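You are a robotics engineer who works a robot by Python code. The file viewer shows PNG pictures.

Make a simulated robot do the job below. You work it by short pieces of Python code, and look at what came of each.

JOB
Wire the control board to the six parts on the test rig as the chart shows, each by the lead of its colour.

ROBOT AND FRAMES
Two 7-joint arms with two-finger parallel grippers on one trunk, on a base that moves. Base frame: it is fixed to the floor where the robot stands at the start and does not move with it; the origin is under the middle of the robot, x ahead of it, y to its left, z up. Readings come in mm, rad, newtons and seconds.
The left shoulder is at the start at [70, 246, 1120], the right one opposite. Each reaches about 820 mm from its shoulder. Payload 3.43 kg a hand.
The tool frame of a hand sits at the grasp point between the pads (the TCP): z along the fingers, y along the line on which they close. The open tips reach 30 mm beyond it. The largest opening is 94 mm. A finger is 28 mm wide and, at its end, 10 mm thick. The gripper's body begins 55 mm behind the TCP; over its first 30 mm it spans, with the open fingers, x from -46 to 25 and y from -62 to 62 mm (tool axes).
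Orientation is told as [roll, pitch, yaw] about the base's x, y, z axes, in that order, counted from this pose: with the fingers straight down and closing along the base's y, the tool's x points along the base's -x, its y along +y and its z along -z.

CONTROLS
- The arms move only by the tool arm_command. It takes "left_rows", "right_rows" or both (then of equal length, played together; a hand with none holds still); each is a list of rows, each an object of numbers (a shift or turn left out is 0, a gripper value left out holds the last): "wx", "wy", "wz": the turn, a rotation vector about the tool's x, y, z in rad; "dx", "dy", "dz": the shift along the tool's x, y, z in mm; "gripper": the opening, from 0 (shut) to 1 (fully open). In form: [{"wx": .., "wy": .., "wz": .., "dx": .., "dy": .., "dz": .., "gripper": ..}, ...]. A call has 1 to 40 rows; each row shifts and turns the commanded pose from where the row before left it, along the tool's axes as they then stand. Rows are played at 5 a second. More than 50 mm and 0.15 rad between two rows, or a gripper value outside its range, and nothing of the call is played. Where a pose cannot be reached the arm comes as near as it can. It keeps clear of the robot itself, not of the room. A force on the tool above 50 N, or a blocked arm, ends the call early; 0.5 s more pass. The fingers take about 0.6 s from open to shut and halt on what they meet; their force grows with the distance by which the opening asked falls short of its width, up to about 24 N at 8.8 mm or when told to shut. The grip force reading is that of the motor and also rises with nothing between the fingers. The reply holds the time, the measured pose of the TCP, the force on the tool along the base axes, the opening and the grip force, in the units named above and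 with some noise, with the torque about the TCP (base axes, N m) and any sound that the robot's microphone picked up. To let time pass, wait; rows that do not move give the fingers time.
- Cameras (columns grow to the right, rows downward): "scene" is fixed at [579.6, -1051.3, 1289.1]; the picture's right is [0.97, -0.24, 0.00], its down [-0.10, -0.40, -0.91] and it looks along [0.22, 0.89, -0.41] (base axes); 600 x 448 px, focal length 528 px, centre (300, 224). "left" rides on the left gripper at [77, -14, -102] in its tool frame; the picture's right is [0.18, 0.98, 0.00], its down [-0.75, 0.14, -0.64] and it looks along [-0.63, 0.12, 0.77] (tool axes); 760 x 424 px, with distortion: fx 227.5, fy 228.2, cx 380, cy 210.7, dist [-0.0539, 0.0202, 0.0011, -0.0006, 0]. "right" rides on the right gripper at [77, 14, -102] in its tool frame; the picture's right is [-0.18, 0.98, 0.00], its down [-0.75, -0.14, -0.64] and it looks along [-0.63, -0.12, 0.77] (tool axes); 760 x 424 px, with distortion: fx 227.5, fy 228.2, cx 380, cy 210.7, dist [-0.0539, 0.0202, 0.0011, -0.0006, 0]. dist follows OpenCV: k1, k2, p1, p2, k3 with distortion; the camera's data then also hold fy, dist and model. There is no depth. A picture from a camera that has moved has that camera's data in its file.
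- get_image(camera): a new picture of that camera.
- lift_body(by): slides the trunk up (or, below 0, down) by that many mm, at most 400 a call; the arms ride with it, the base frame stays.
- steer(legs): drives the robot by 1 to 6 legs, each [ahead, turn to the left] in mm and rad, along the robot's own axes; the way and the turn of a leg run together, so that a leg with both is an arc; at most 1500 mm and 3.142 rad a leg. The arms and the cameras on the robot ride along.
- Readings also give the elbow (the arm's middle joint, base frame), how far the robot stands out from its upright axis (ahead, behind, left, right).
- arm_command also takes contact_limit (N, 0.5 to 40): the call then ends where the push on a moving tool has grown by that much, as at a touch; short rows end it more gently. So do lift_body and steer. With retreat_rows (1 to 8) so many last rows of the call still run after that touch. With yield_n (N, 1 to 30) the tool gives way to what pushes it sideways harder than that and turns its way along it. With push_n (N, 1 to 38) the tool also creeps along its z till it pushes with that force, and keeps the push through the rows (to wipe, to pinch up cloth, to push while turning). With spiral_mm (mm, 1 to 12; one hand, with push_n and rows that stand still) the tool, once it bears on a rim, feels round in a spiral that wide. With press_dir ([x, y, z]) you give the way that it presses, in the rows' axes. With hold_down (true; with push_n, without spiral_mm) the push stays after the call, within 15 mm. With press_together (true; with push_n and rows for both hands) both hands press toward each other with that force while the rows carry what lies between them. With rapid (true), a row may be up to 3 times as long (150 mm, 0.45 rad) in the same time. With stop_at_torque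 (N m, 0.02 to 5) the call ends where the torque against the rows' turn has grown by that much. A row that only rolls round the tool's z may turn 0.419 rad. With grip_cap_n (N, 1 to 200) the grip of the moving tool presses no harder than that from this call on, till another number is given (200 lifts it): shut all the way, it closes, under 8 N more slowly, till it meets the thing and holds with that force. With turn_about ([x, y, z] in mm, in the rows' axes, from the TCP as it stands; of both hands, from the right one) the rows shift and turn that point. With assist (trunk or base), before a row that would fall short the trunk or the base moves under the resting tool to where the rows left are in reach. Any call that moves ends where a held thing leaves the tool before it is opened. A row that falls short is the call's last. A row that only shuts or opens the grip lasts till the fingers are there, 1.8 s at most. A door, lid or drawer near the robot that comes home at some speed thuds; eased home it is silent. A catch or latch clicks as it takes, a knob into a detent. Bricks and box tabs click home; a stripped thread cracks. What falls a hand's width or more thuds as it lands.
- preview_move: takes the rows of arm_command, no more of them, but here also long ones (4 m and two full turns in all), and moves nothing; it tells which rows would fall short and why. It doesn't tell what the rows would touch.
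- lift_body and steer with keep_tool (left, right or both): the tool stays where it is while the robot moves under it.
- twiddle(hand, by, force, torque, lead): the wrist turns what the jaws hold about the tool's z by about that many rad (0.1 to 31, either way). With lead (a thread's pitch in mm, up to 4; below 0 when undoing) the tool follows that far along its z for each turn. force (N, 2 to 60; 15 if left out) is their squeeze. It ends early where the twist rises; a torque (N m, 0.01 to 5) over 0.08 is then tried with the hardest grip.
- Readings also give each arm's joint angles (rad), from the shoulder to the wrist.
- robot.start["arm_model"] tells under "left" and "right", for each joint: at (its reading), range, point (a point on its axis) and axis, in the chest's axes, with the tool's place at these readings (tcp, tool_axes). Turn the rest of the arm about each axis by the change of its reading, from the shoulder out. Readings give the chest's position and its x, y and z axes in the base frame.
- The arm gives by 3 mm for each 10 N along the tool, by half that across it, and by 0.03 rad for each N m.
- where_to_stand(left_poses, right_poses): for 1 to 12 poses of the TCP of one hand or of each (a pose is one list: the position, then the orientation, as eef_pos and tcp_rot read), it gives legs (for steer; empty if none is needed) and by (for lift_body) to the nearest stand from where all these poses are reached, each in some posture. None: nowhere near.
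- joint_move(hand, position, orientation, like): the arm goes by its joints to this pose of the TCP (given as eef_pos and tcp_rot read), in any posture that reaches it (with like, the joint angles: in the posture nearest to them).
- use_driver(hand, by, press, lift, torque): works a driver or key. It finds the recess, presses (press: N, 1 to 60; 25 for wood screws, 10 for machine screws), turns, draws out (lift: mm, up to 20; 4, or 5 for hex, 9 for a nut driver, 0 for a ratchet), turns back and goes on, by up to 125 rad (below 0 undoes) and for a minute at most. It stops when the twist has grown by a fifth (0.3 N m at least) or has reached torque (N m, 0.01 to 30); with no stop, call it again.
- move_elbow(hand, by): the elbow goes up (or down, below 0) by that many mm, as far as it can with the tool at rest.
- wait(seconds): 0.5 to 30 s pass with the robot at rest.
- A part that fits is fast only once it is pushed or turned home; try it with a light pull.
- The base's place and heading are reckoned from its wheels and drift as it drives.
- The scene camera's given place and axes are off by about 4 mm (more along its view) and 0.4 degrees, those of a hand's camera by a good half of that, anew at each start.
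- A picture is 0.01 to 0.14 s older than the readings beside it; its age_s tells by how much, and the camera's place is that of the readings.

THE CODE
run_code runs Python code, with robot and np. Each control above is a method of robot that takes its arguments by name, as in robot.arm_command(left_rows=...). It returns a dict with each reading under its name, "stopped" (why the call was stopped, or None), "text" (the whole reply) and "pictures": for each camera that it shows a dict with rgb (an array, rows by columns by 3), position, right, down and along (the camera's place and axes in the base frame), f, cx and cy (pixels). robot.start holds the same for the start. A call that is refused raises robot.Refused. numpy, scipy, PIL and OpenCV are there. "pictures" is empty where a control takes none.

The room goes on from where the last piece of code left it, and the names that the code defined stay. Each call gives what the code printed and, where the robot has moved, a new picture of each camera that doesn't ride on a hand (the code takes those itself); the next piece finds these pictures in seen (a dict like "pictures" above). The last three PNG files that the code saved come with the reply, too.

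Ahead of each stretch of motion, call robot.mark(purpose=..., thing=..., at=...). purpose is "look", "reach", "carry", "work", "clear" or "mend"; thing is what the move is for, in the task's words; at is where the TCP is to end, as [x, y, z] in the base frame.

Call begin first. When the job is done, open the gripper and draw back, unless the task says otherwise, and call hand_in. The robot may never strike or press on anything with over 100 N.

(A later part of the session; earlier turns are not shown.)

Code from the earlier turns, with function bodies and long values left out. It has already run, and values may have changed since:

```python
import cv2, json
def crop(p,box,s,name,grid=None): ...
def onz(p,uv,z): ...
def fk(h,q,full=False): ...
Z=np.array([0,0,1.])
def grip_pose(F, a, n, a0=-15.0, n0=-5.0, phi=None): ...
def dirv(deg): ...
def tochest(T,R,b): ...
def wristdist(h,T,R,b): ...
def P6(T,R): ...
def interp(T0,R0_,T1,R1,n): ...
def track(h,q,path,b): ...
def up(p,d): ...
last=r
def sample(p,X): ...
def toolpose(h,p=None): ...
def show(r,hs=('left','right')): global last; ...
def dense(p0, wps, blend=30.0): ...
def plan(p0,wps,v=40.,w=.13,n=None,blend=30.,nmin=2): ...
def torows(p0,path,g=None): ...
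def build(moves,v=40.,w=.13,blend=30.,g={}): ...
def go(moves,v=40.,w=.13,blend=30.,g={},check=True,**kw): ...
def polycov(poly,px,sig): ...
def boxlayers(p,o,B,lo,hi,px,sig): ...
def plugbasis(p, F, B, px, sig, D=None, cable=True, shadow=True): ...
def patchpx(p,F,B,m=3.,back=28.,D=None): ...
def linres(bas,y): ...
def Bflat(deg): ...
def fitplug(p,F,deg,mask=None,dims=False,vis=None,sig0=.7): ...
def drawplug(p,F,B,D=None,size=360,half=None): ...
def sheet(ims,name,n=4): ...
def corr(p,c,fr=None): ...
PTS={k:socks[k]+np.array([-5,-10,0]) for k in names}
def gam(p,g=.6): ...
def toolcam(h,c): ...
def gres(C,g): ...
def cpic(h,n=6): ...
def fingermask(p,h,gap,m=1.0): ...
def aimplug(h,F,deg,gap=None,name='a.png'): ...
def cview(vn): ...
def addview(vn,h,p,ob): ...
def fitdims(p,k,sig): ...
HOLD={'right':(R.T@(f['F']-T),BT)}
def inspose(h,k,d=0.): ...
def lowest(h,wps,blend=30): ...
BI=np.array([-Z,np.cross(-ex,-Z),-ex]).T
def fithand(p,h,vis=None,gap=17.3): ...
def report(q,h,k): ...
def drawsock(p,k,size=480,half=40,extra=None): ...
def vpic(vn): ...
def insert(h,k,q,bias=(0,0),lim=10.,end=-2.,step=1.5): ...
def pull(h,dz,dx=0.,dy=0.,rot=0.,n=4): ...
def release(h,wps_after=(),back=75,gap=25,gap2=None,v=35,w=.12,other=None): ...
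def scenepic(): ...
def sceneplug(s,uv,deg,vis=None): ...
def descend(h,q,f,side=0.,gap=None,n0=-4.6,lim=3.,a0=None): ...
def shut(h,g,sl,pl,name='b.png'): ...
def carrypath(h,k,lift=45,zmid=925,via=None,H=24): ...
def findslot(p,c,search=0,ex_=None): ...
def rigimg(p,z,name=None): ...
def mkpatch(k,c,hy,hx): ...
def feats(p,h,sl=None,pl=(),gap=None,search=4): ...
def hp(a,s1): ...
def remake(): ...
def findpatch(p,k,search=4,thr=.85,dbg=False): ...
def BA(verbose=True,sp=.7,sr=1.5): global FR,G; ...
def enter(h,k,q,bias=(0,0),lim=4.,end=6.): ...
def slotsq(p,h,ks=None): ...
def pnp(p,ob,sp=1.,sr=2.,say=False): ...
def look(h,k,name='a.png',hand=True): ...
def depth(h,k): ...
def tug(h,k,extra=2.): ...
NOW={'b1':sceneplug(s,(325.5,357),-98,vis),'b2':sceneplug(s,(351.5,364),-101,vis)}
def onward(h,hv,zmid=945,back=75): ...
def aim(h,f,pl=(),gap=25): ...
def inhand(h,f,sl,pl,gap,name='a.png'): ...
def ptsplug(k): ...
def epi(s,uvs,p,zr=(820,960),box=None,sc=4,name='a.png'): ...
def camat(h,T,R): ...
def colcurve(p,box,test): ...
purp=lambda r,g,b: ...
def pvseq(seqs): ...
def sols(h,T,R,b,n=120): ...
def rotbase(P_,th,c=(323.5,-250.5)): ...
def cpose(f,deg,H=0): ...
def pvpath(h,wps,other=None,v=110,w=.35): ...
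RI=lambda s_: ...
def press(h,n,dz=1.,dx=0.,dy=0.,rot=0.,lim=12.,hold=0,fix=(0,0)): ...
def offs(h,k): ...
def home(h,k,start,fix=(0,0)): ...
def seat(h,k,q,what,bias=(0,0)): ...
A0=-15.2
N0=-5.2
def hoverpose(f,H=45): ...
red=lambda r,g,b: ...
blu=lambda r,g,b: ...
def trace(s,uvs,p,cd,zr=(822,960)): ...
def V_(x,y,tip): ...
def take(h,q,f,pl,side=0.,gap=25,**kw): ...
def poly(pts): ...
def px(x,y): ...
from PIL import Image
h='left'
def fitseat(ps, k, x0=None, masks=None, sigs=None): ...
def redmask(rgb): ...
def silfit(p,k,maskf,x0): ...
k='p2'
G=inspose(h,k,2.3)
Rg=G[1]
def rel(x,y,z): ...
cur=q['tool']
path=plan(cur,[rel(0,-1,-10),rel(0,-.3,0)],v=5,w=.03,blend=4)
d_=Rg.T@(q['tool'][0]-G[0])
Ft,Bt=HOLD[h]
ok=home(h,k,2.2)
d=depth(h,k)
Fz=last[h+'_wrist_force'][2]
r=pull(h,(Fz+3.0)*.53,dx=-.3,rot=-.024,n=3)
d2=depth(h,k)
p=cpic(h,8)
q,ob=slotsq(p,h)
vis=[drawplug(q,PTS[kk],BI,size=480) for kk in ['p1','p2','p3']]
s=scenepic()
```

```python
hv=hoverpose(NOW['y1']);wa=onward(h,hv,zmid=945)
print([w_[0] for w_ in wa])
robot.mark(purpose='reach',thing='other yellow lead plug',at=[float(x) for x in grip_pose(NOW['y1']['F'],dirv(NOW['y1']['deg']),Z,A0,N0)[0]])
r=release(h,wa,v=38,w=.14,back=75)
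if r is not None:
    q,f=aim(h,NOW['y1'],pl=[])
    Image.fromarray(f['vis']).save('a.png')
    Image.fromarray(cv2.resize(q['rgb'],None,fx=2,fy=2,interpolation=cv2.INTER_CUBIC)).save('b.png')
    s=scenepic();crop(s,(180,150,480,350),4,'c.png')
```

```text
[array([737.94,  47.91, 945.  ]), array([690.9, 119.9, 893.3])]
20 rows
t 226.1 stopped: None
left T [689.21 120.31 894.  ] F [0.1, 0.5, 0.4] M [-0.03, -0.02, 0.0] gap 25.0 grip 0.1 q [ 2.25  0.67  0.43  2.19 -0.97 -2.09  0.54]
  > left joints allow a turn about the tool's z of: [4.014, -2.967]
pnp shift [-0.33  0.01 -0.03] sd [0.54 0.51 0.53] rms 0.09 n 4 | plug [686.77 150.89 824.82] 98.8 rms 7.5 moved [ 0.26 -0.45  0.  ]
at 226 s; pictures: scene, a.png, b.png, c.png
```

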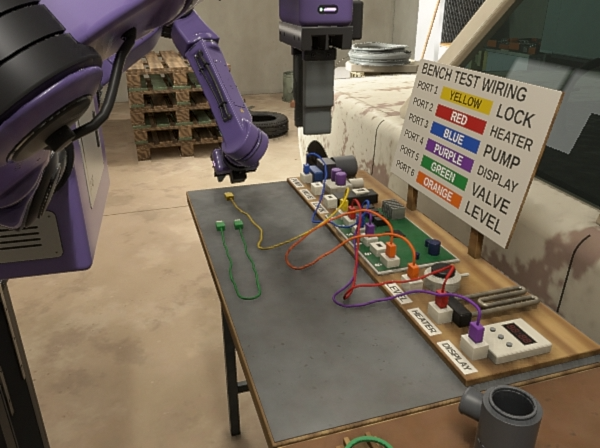

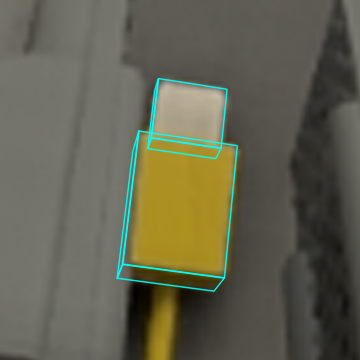

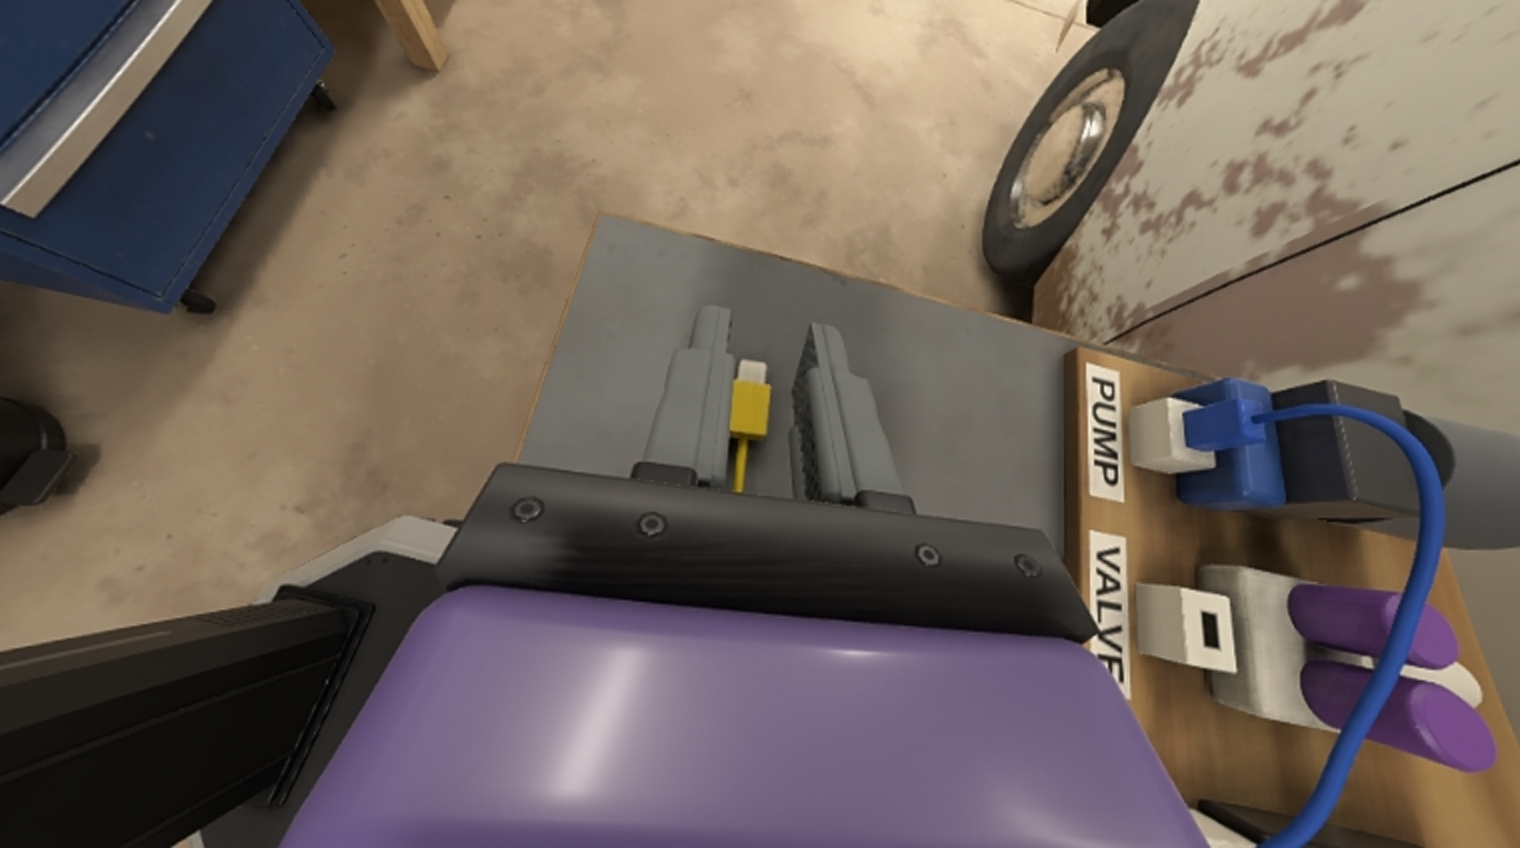

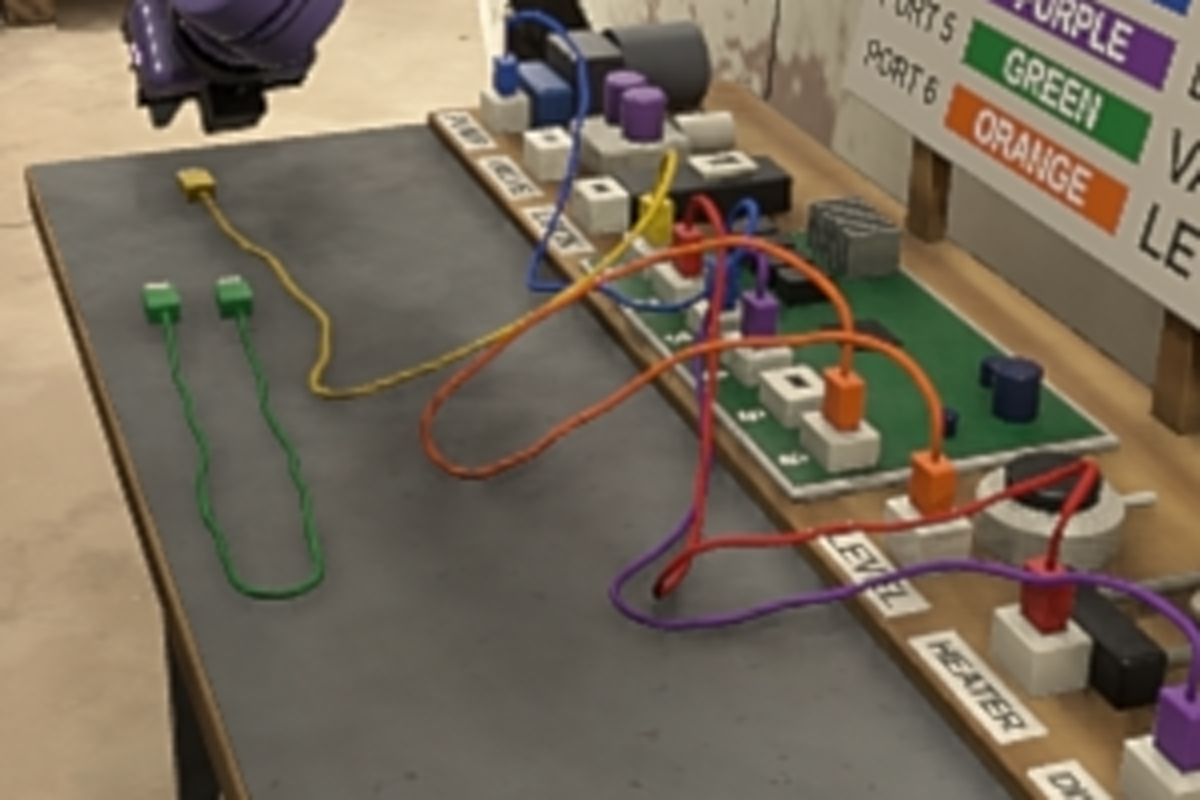

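```python
g2=take(h,q,f,[])
print('bad' in g2, HOLD[h][0])
s=scenepic();pr=cpic('right',8);qr,ob=slotsq(pr,'right');print(qr['info'])
A=crop(s,(295,160,355,230),12,'c.png',10);B=crop(qr,(610,85,750,175),8,'c.png',10)
Hh=max(A.shape[0],B.shape[0]);im=np.zeros((Hh,A.shape[1]+B.shape[1],3),np.uint8);im[:A.shape[0],:A.shape[1]]=A;im[:B.shape[0],A.shape[1]:]=B;Image.fromarray(im).save('c.png')
cb=colcurve(qr,(600,90,760,175),lambda r,g,b:(b>r*1.15)&(b>g*1.15))
trace(s,[(325.5,172),(325,180),(323.5,187),(322,193),(320.3,199),(318,205),(315.5,211),(313.5,217)],qr,cb,zr=(822,915))
```

```text
14 rows
t 229.1 stopped: None
left T [693.05 119.38 848.51] F [0.2, -0.3, -0.2] M [-0.01, -0.02, 0.01] gap 25.0 grip 0.0 q [ 2.08  0.63  0.46  2.1  -1.04 -2.02  0.55]
  > left joints allow a turn about the tool's z of: [4.014, -2.967]
pnp shift [-0.74 -0.05  0.52] sd [0.41 0.47 0.42] rms 0.25 n 5
plug [686.55 151.16 824.82] 98.2 rms 9.9 F tool [-1.25 -0.85 40.47] corner [-15.87  -1.    -4.48] twist [-0.81  2.42 -9.46]
t 229.6 stopped: None
left T [693.11 119.28 848.4 ] F [-0.5, 0.0, 1.2] M [0.0, 0.03, -0.01] gap 16.7 grip 23.6 q [ 2.08  0.63  0.46  2.1  -1.04 -2.02  0.55]
  > left joints allow a turn about the tool's z of: [4.014, -2.967]
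pnp shift [-0.76 -0.04  0.51] sd [0.41 0.47 0.42] rms 0.24 n 5
plug [687.58 151.32 824.82] 99.5 rms 12.0 F tool [-1.1   0.19 40.48] corner [-15.96   0.42  -4.59] twist [-1.15  2.47 13.73]
False [-1.1   0.   40.48]
pnp shift [ 0.3  -0.36  0.52] sd [0.54 0.77 0.73] rms 0.37 n 9
(325.5, 172) [911.  70. 891.] 0.1
(325, 180) [907.  60. 875.] 0.1
(323.5, 187) [895.  33. 868.] 0.3
(322, 193) [888.  20. 859.] 0.3
(320.3, 199) [881.   6. 850.] 0.4
(318, 205) [ 828. -160.  907.] 0.2
(315.5, 211) [ 834. -122.  878.] 0.0
(313.5, 217) [841. -83. 848.] 0.3
at 230 s; pictures: scene, a.png, b.png, c.png
```

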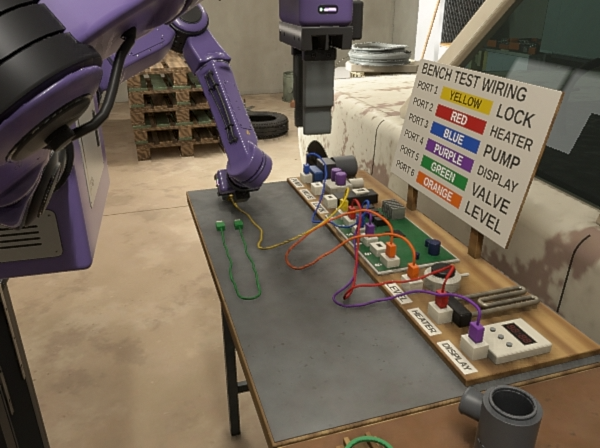

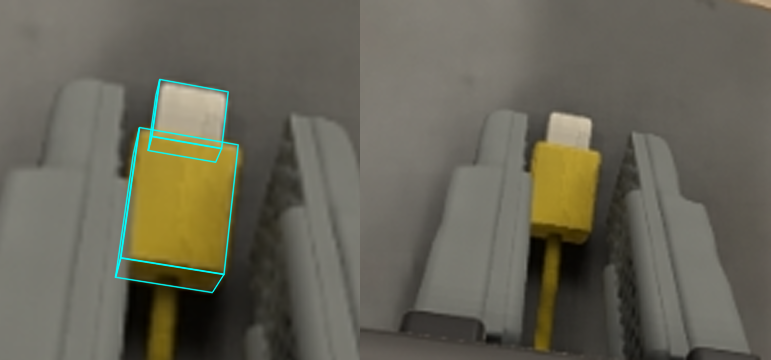

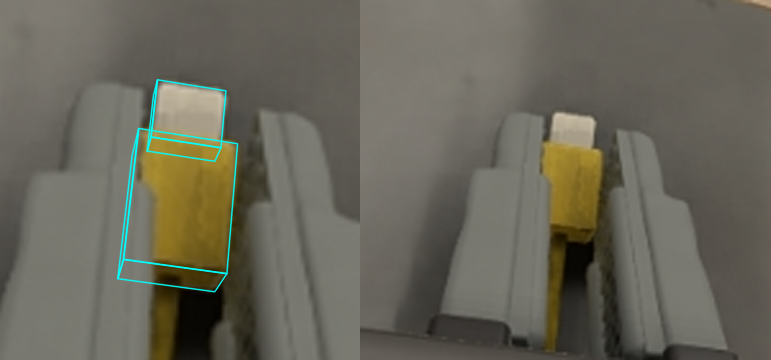

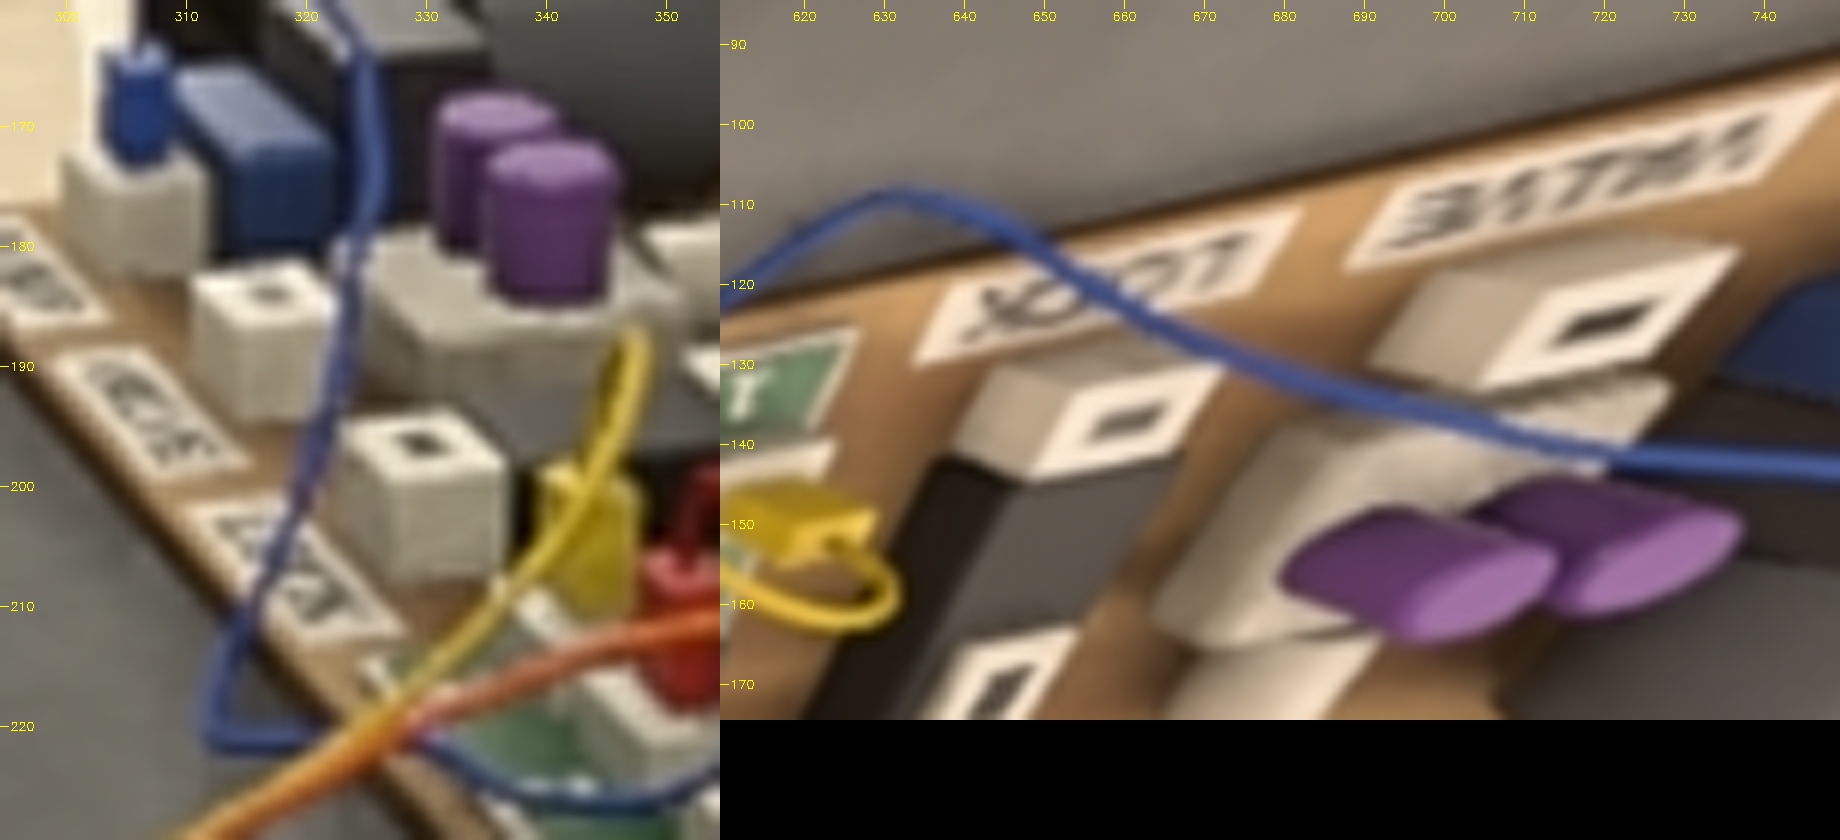

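```python
k='lock'
wps=carrypath(h,k,via=[((790,60,938),.55)])
pv=go({h:wps},v=35,w=.13,blend=30,check='only')
if 'every row' in pv['text']:
    robot.mark(purpose='carry',thing='yellow lead plug to LOCK',at=[float(x) for x in inspose(h,k)[0]])
    r=go({h:wps},v=35,w=.13,blend=30,check=False)
    q=look(h,k)
    Image.fromarray(cv2.resize(q['rgb'],None,fx=2,fy=2,interpolation=cv2.INTER_CUBIC)).save('b.png')
    crop(scenepic(),(180,150,480,350),4,'c.png')
```

```text
preview: every row is in reach
19 rows
t 234.2 stopped: None
left T [878.33   7.24 908.56] F [0.5, 0.1, 0.8] M [0.01, -0.03, 0.01] gap 16.9 grip 23.8 q [ 2.13  0.96  0.76  2.03 -1.8  -1.03  1.6 ]
  > left joints allow a turn about the tool's z of: [5.934, -1.396]
left off target [-1.45 -0.53 -1.06] [ 3.91  0.1  -7.55] mrad
pnp shift [-0.65  0.16 -0.19] sd [0.26 0.31 0.18] rms 0.13 n 9 ['valve', 'pumpL', 'pumpR', 'valveL', 'valveR', 'lockL', 'lockR', 'np1', 'np2']
tip from slot: x -2.15 y -0.00 z 10.72 tilt mrad [ 3.97  0.38 -6.08]
in hand: slip along 0.29, sideways 0.56, turn 1.4 deg, rms 26.5
at 234 s; pictures: scene, a.png, b.png, c.png
```

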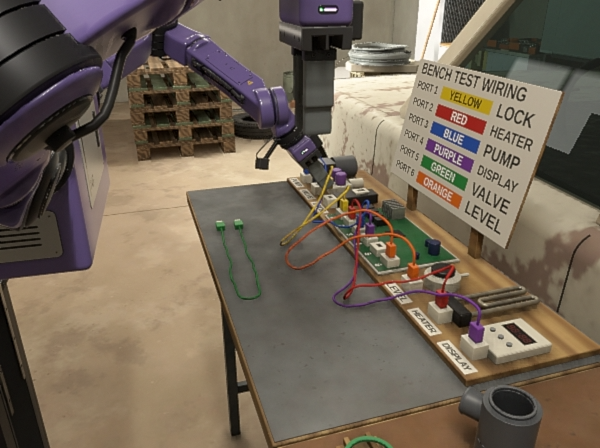

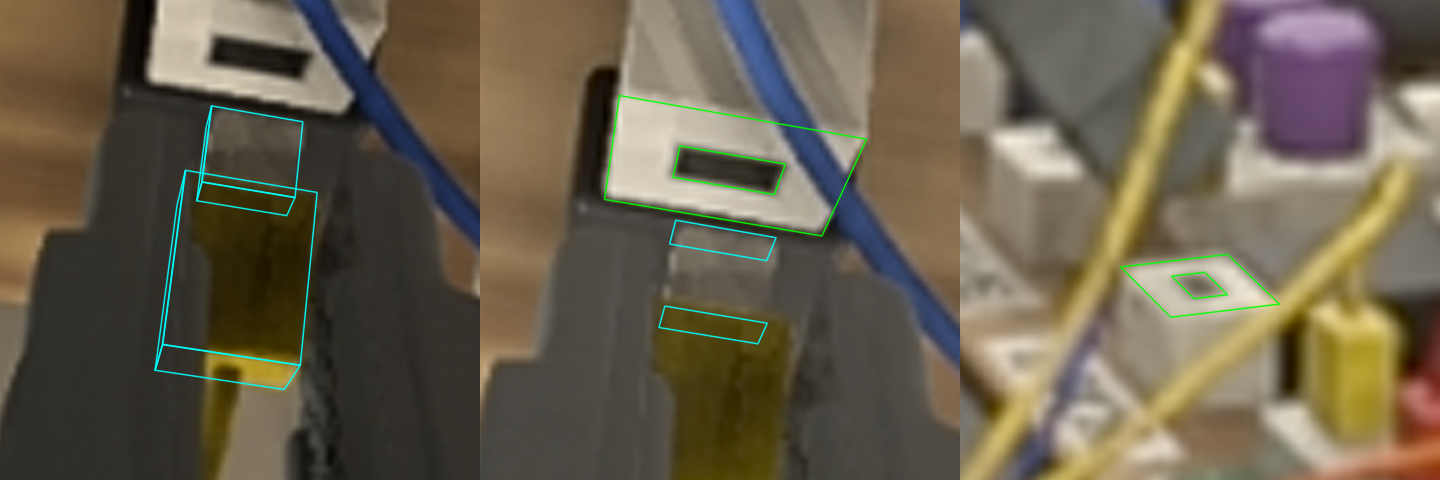

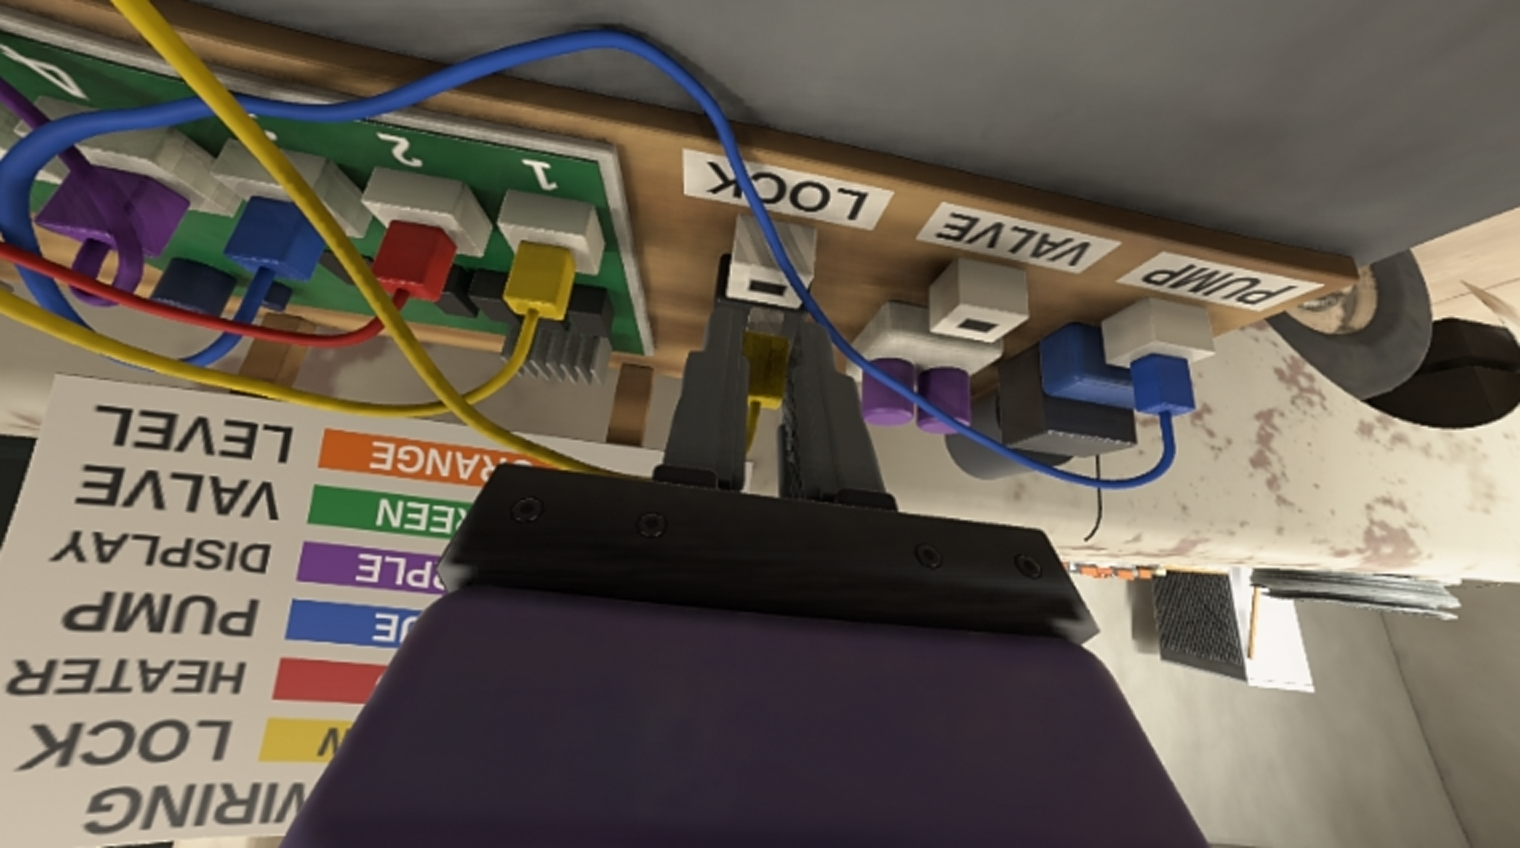

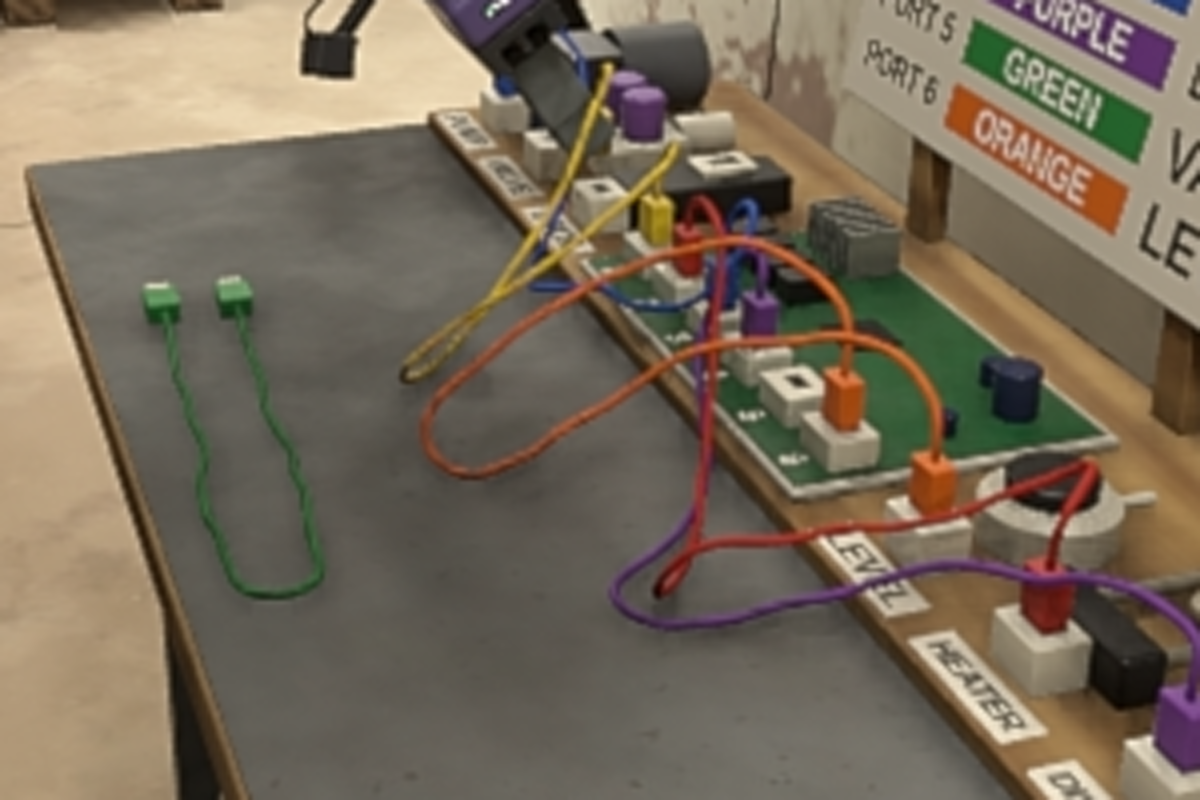

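```python
def enter2(h,k,q,what,gain=.6,lim=5.):
    robot.mark(purpose='work',thing=what,at=[float(x) for x in inspose(h,k)[0]])
    def tipoff(q):
        T,R=q['tool'];d=T+R@(HOLD[h][0]+12*HOLD[h][1][:,0])-PTS[k];return d*[1,1,0]
    def ps(d,b): T,R=inspose(h,k,d);return T+b,R
    cur=q['tool'];b=tipoff(q)*(1-gain)
    path=plan(cur,[ps(14.5,b)],v=5.,w=.02,blend=2,nmin=3)
    r=robot.arm_command(**{h+'_rows':torows(cur,path)},contact_limit=lim);show(r,[h])
    p=cpic(h,4);q,ob=slotsq(p,h);report(q,h,k)
    if r['stopped']: return None
    cur=q['tool'];b=tipoff(q)*.15;H=(cur[0]+cur[1]@HOLD[h][0]-PTS[k])[2]
    path=[ps(d,b) for d in np.linspace(H,8.5,5)[1:]]
    r=robot.arm_command(**{h+'_rows':torows(cur,path)},contact_limit=lim);show(r,[h])
    o=offs(h,k);return o,r
res=enter2(h,k,q,'yellow lead plug into LOCK')
p=cpic(h);crop(p,(280,90,480,240),5,'b.png')
crop(scenepic(),(290,160,380,230),10,'c.png')
```

```text
t 235.6 stopped: None
left T [879.45   6.62 901.73] F [-0.5, -0.2, 0.4] M [0.03, -0.03, 0.03] gap 16.9 grip 24.0 q [ 2.12  0.95  0.76  2.02 -1.81 -1.02  1.61]
  > left joints allow a turn about the tool's z of: [5.934, -1.396]
tip from slot: x -0.87 y -0.30 z 3.71 tilt mrad [-4.19  2.34  2.83]
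t 236.8 stopped: None
left T [880.56   6.56 894.54] F [0.4, 0.7, 0.9] M [0.01, -0.05, 0.01] gap 16.9 grip 23.5 q [ 2.1   0.94  0.76  2.01 -1.85 -1.01  1.64]
  > left joints allow a turn about the tool's z of: [5.934, -1.396]
tip from slot: x 0.29 y -0.39 z -2.77 tilt mrad [ 1.18 -6.1   2.64]
at 237 s; pictures: scene, b.png, c.png
```

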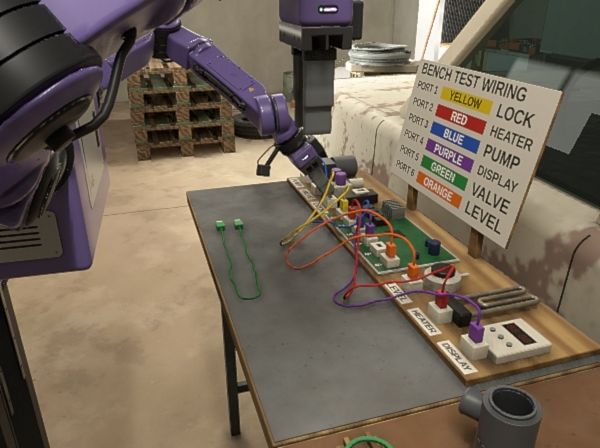

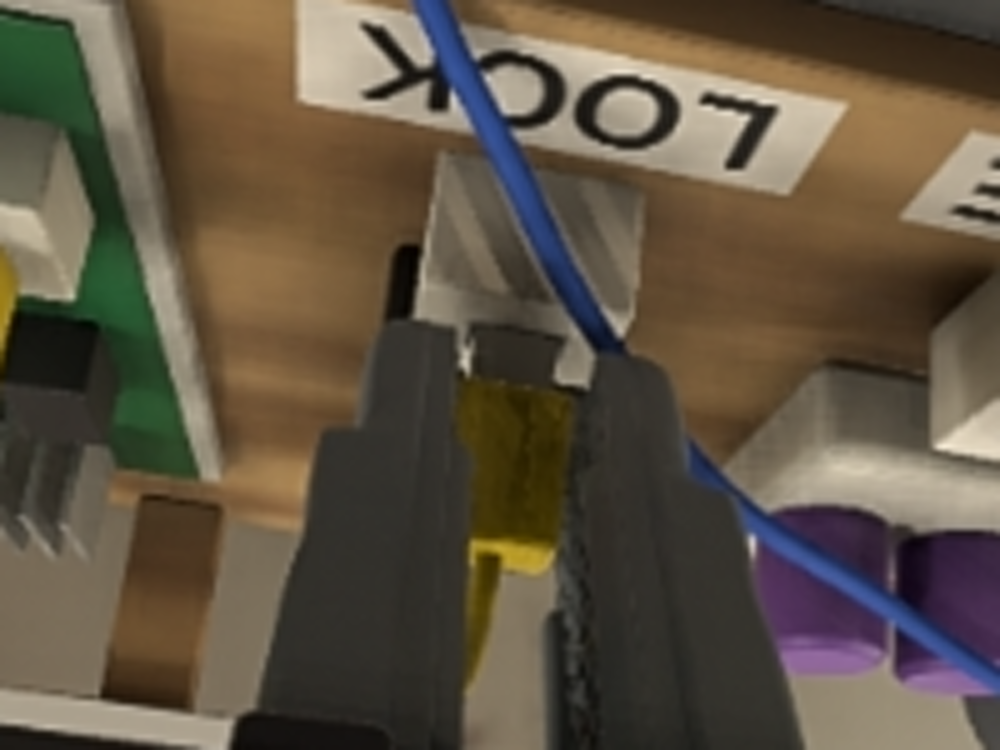

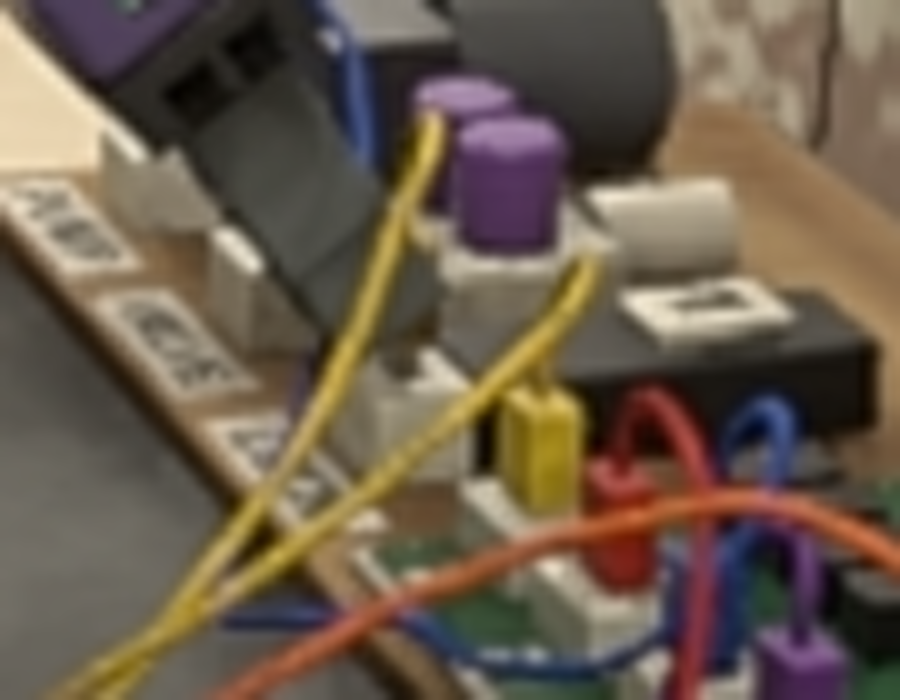

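```python
ok=home(h,k,8.8);print(ok)
p=cpic(h,8);q,ob=slotsq(p,h);crop(p,(280,90,480,240),5,'b.png');x=fithand(q,h)
vis=[drawplug(q,PTS[kk],BI,size=400) for kk in ['lock','p1','p2','p3','pump']]
sheet(vis,'a.png',3)
s=scenepic();crop(s,(180,150,480,350),4,'c.png')
fg2=sceneplug(s,(238.5,224.5),90);fg1=sceneplug(s,(220.5,226),90)
```

```text
t 239.0 stopped: None
left T [881.31   5.7  885.4 ] F [-0.9, 1.9, 17.9] M [0.28, -0.29, 0.02] gap 16.9 grip 23.7 q [ 2.07  0.92  0.75  2.   -1.87 -1.    1.66]
  > left joints allow a turn about the tool's z of: [5.934, -1.396]
  > heard: snap
tip from slot: x 0.31 y -0.50 z -12.03 tilt mrad [ 9.11 -4.06  4.42]
t 240.2 stopped: None
left T [881.04   5.96 886.62] F [0.2, -3.2, -3.6] M [0.0, 0.15, 0.01] gap 16.9 grip 23.9 q [ 2.09  0.93  0.74  2.   -1.86 -0.99  1.64]
  > left joints allow a turn about the tool's z of: [5.934, -1.396]
tip from slot: x 0.25 y -0.47 z -11.76 tilt mrad [1.41 1.15 2.4 ]
True
in hand: slip along 0.17, sideways 0.50, turn 1.1 deg, rms 14.3
[687.7  -19.42 824.83] 90.1 rms 4.5
[649.05 -18.02 824.83] 90.7 rms 5.1
at 240 s; pictures: scene, b.png, a.png, c.png
```

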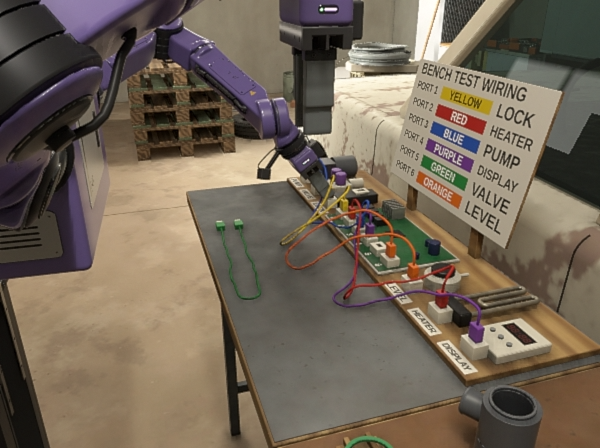

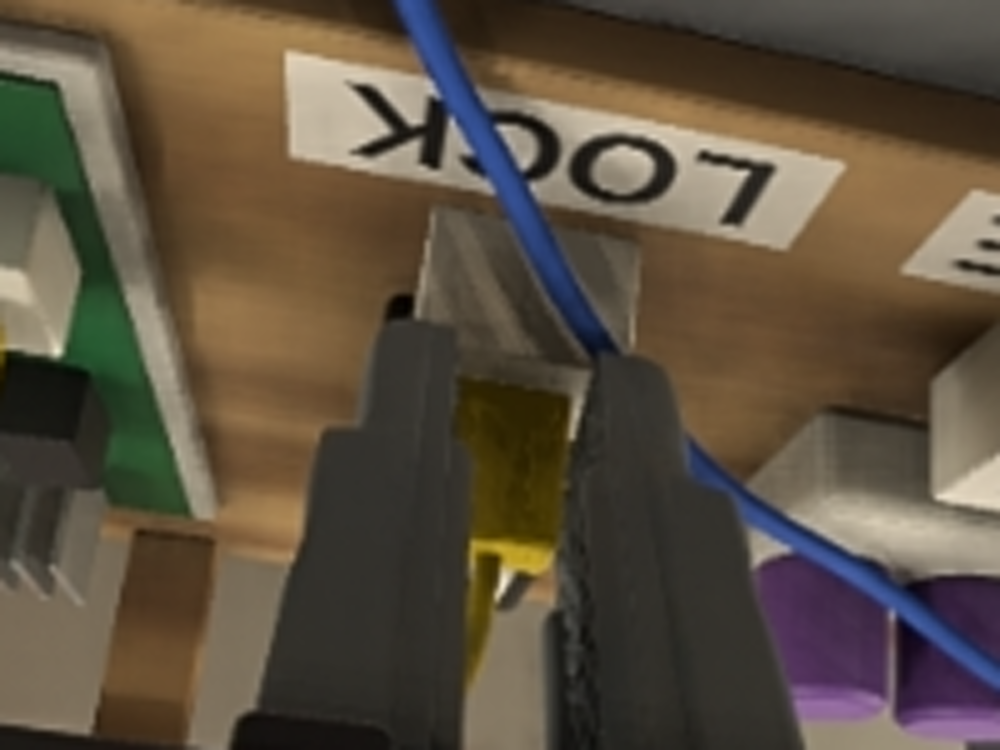

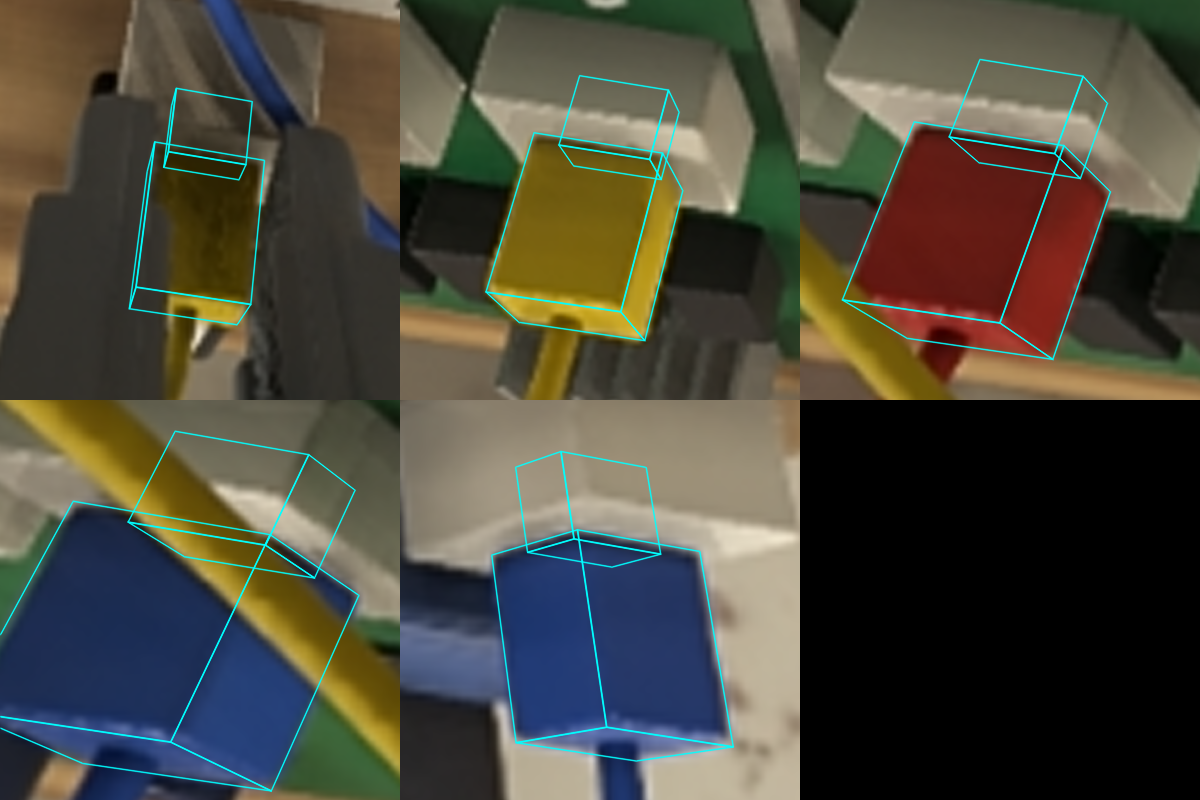

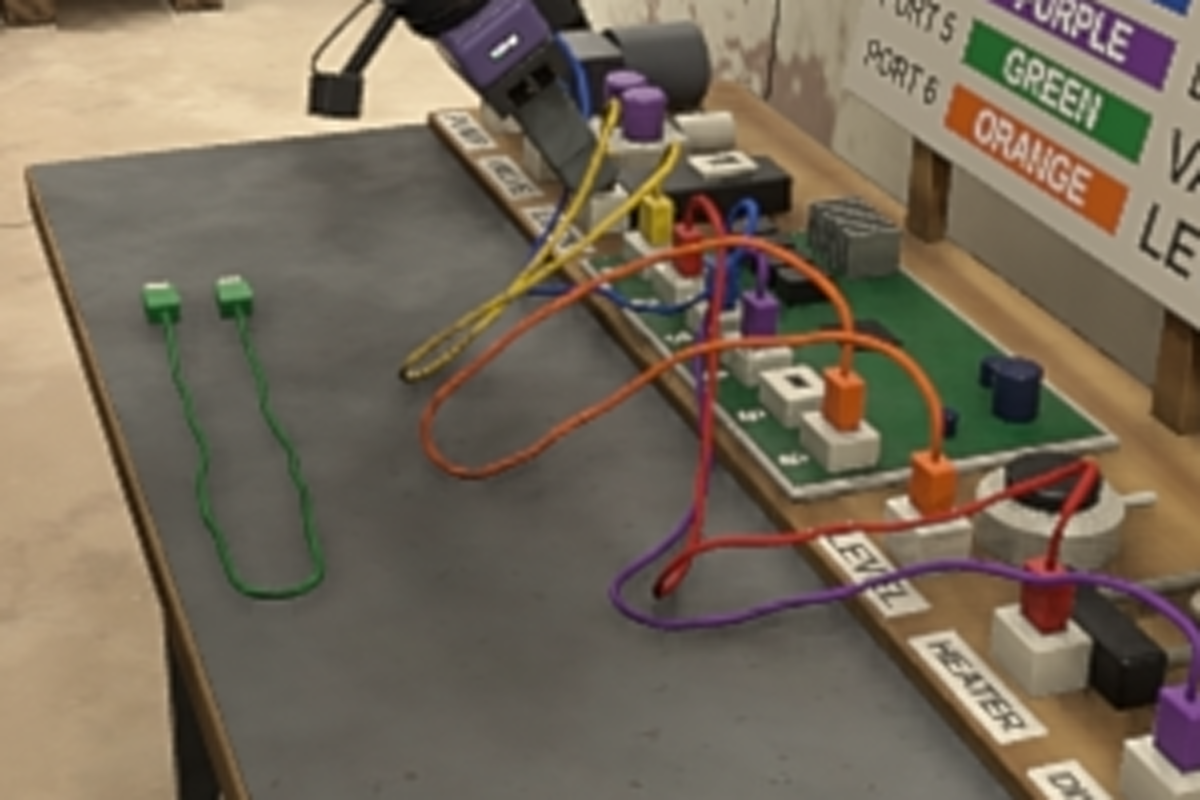

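```python
pr=cpic('right',8);qr,ob=slotsq(pr,'right');print(qr['info'])
crop(qr,(460,50,680,200),6,'a.png',10)
crop(s,(280,195,430,305),9,'b.png',10)
cg=np.array([(221.3,230.5),(223,241),(227,253),(230.5,264),(230.5,275),(234,286),(239,295.5),(246,298.5),(255,297.5),(259.5,293),(258,283),(255.5,271),(251,260),(245,248),(243,237),(239.5,228.5)])
Wg=np.array([onz(s,u,821.5) for u in cg]);print(Wg.round(),np.linalg.norm(np.diff(Wg,axis=0),axis=1).sum())
hv=hoverpose(NOW['g2']);wa=onward(h,hv,zmid=945);print([w_[0] for w_ in wa])
T,R=toolpose(h);go({h:[(T-R[:,2]*75,R)]+wa},v=38,w=.14,blend=25,check='only')
```

```text
pnp shift [ 0.26 -0.34  0.62] sd [0.7  0.78 0.75] rms 0.26 n 6
[[ 650.  -46.  822.]
 [ 648.  -97.  822.]
 [ 650. -151.  822.]
 [ 651. -197.  822.]
 [ 646. -237.  822.]
 [ 647. -276.  822.]
 [ 651. -309.  822.]
 [ 661. -320.  822.]
 [ 676. -321.  822.]
 [ 686. -309.  822.]
 [ 689. -276.  822.]
 [ 691. -234.  822.]
 [ 690. -190.  822.]
 [ 687. -138.  822.]
 [ 690.  -88.  822.]
 [ 689.  -45.  822.]] 573.3386016988111
[array([733.07, -34.52, 945.  ]), array([687.97, -50.6 , 893.31])]
preview: every row is in reach
at 240 s; pictures: scene, a.png, b.png
```

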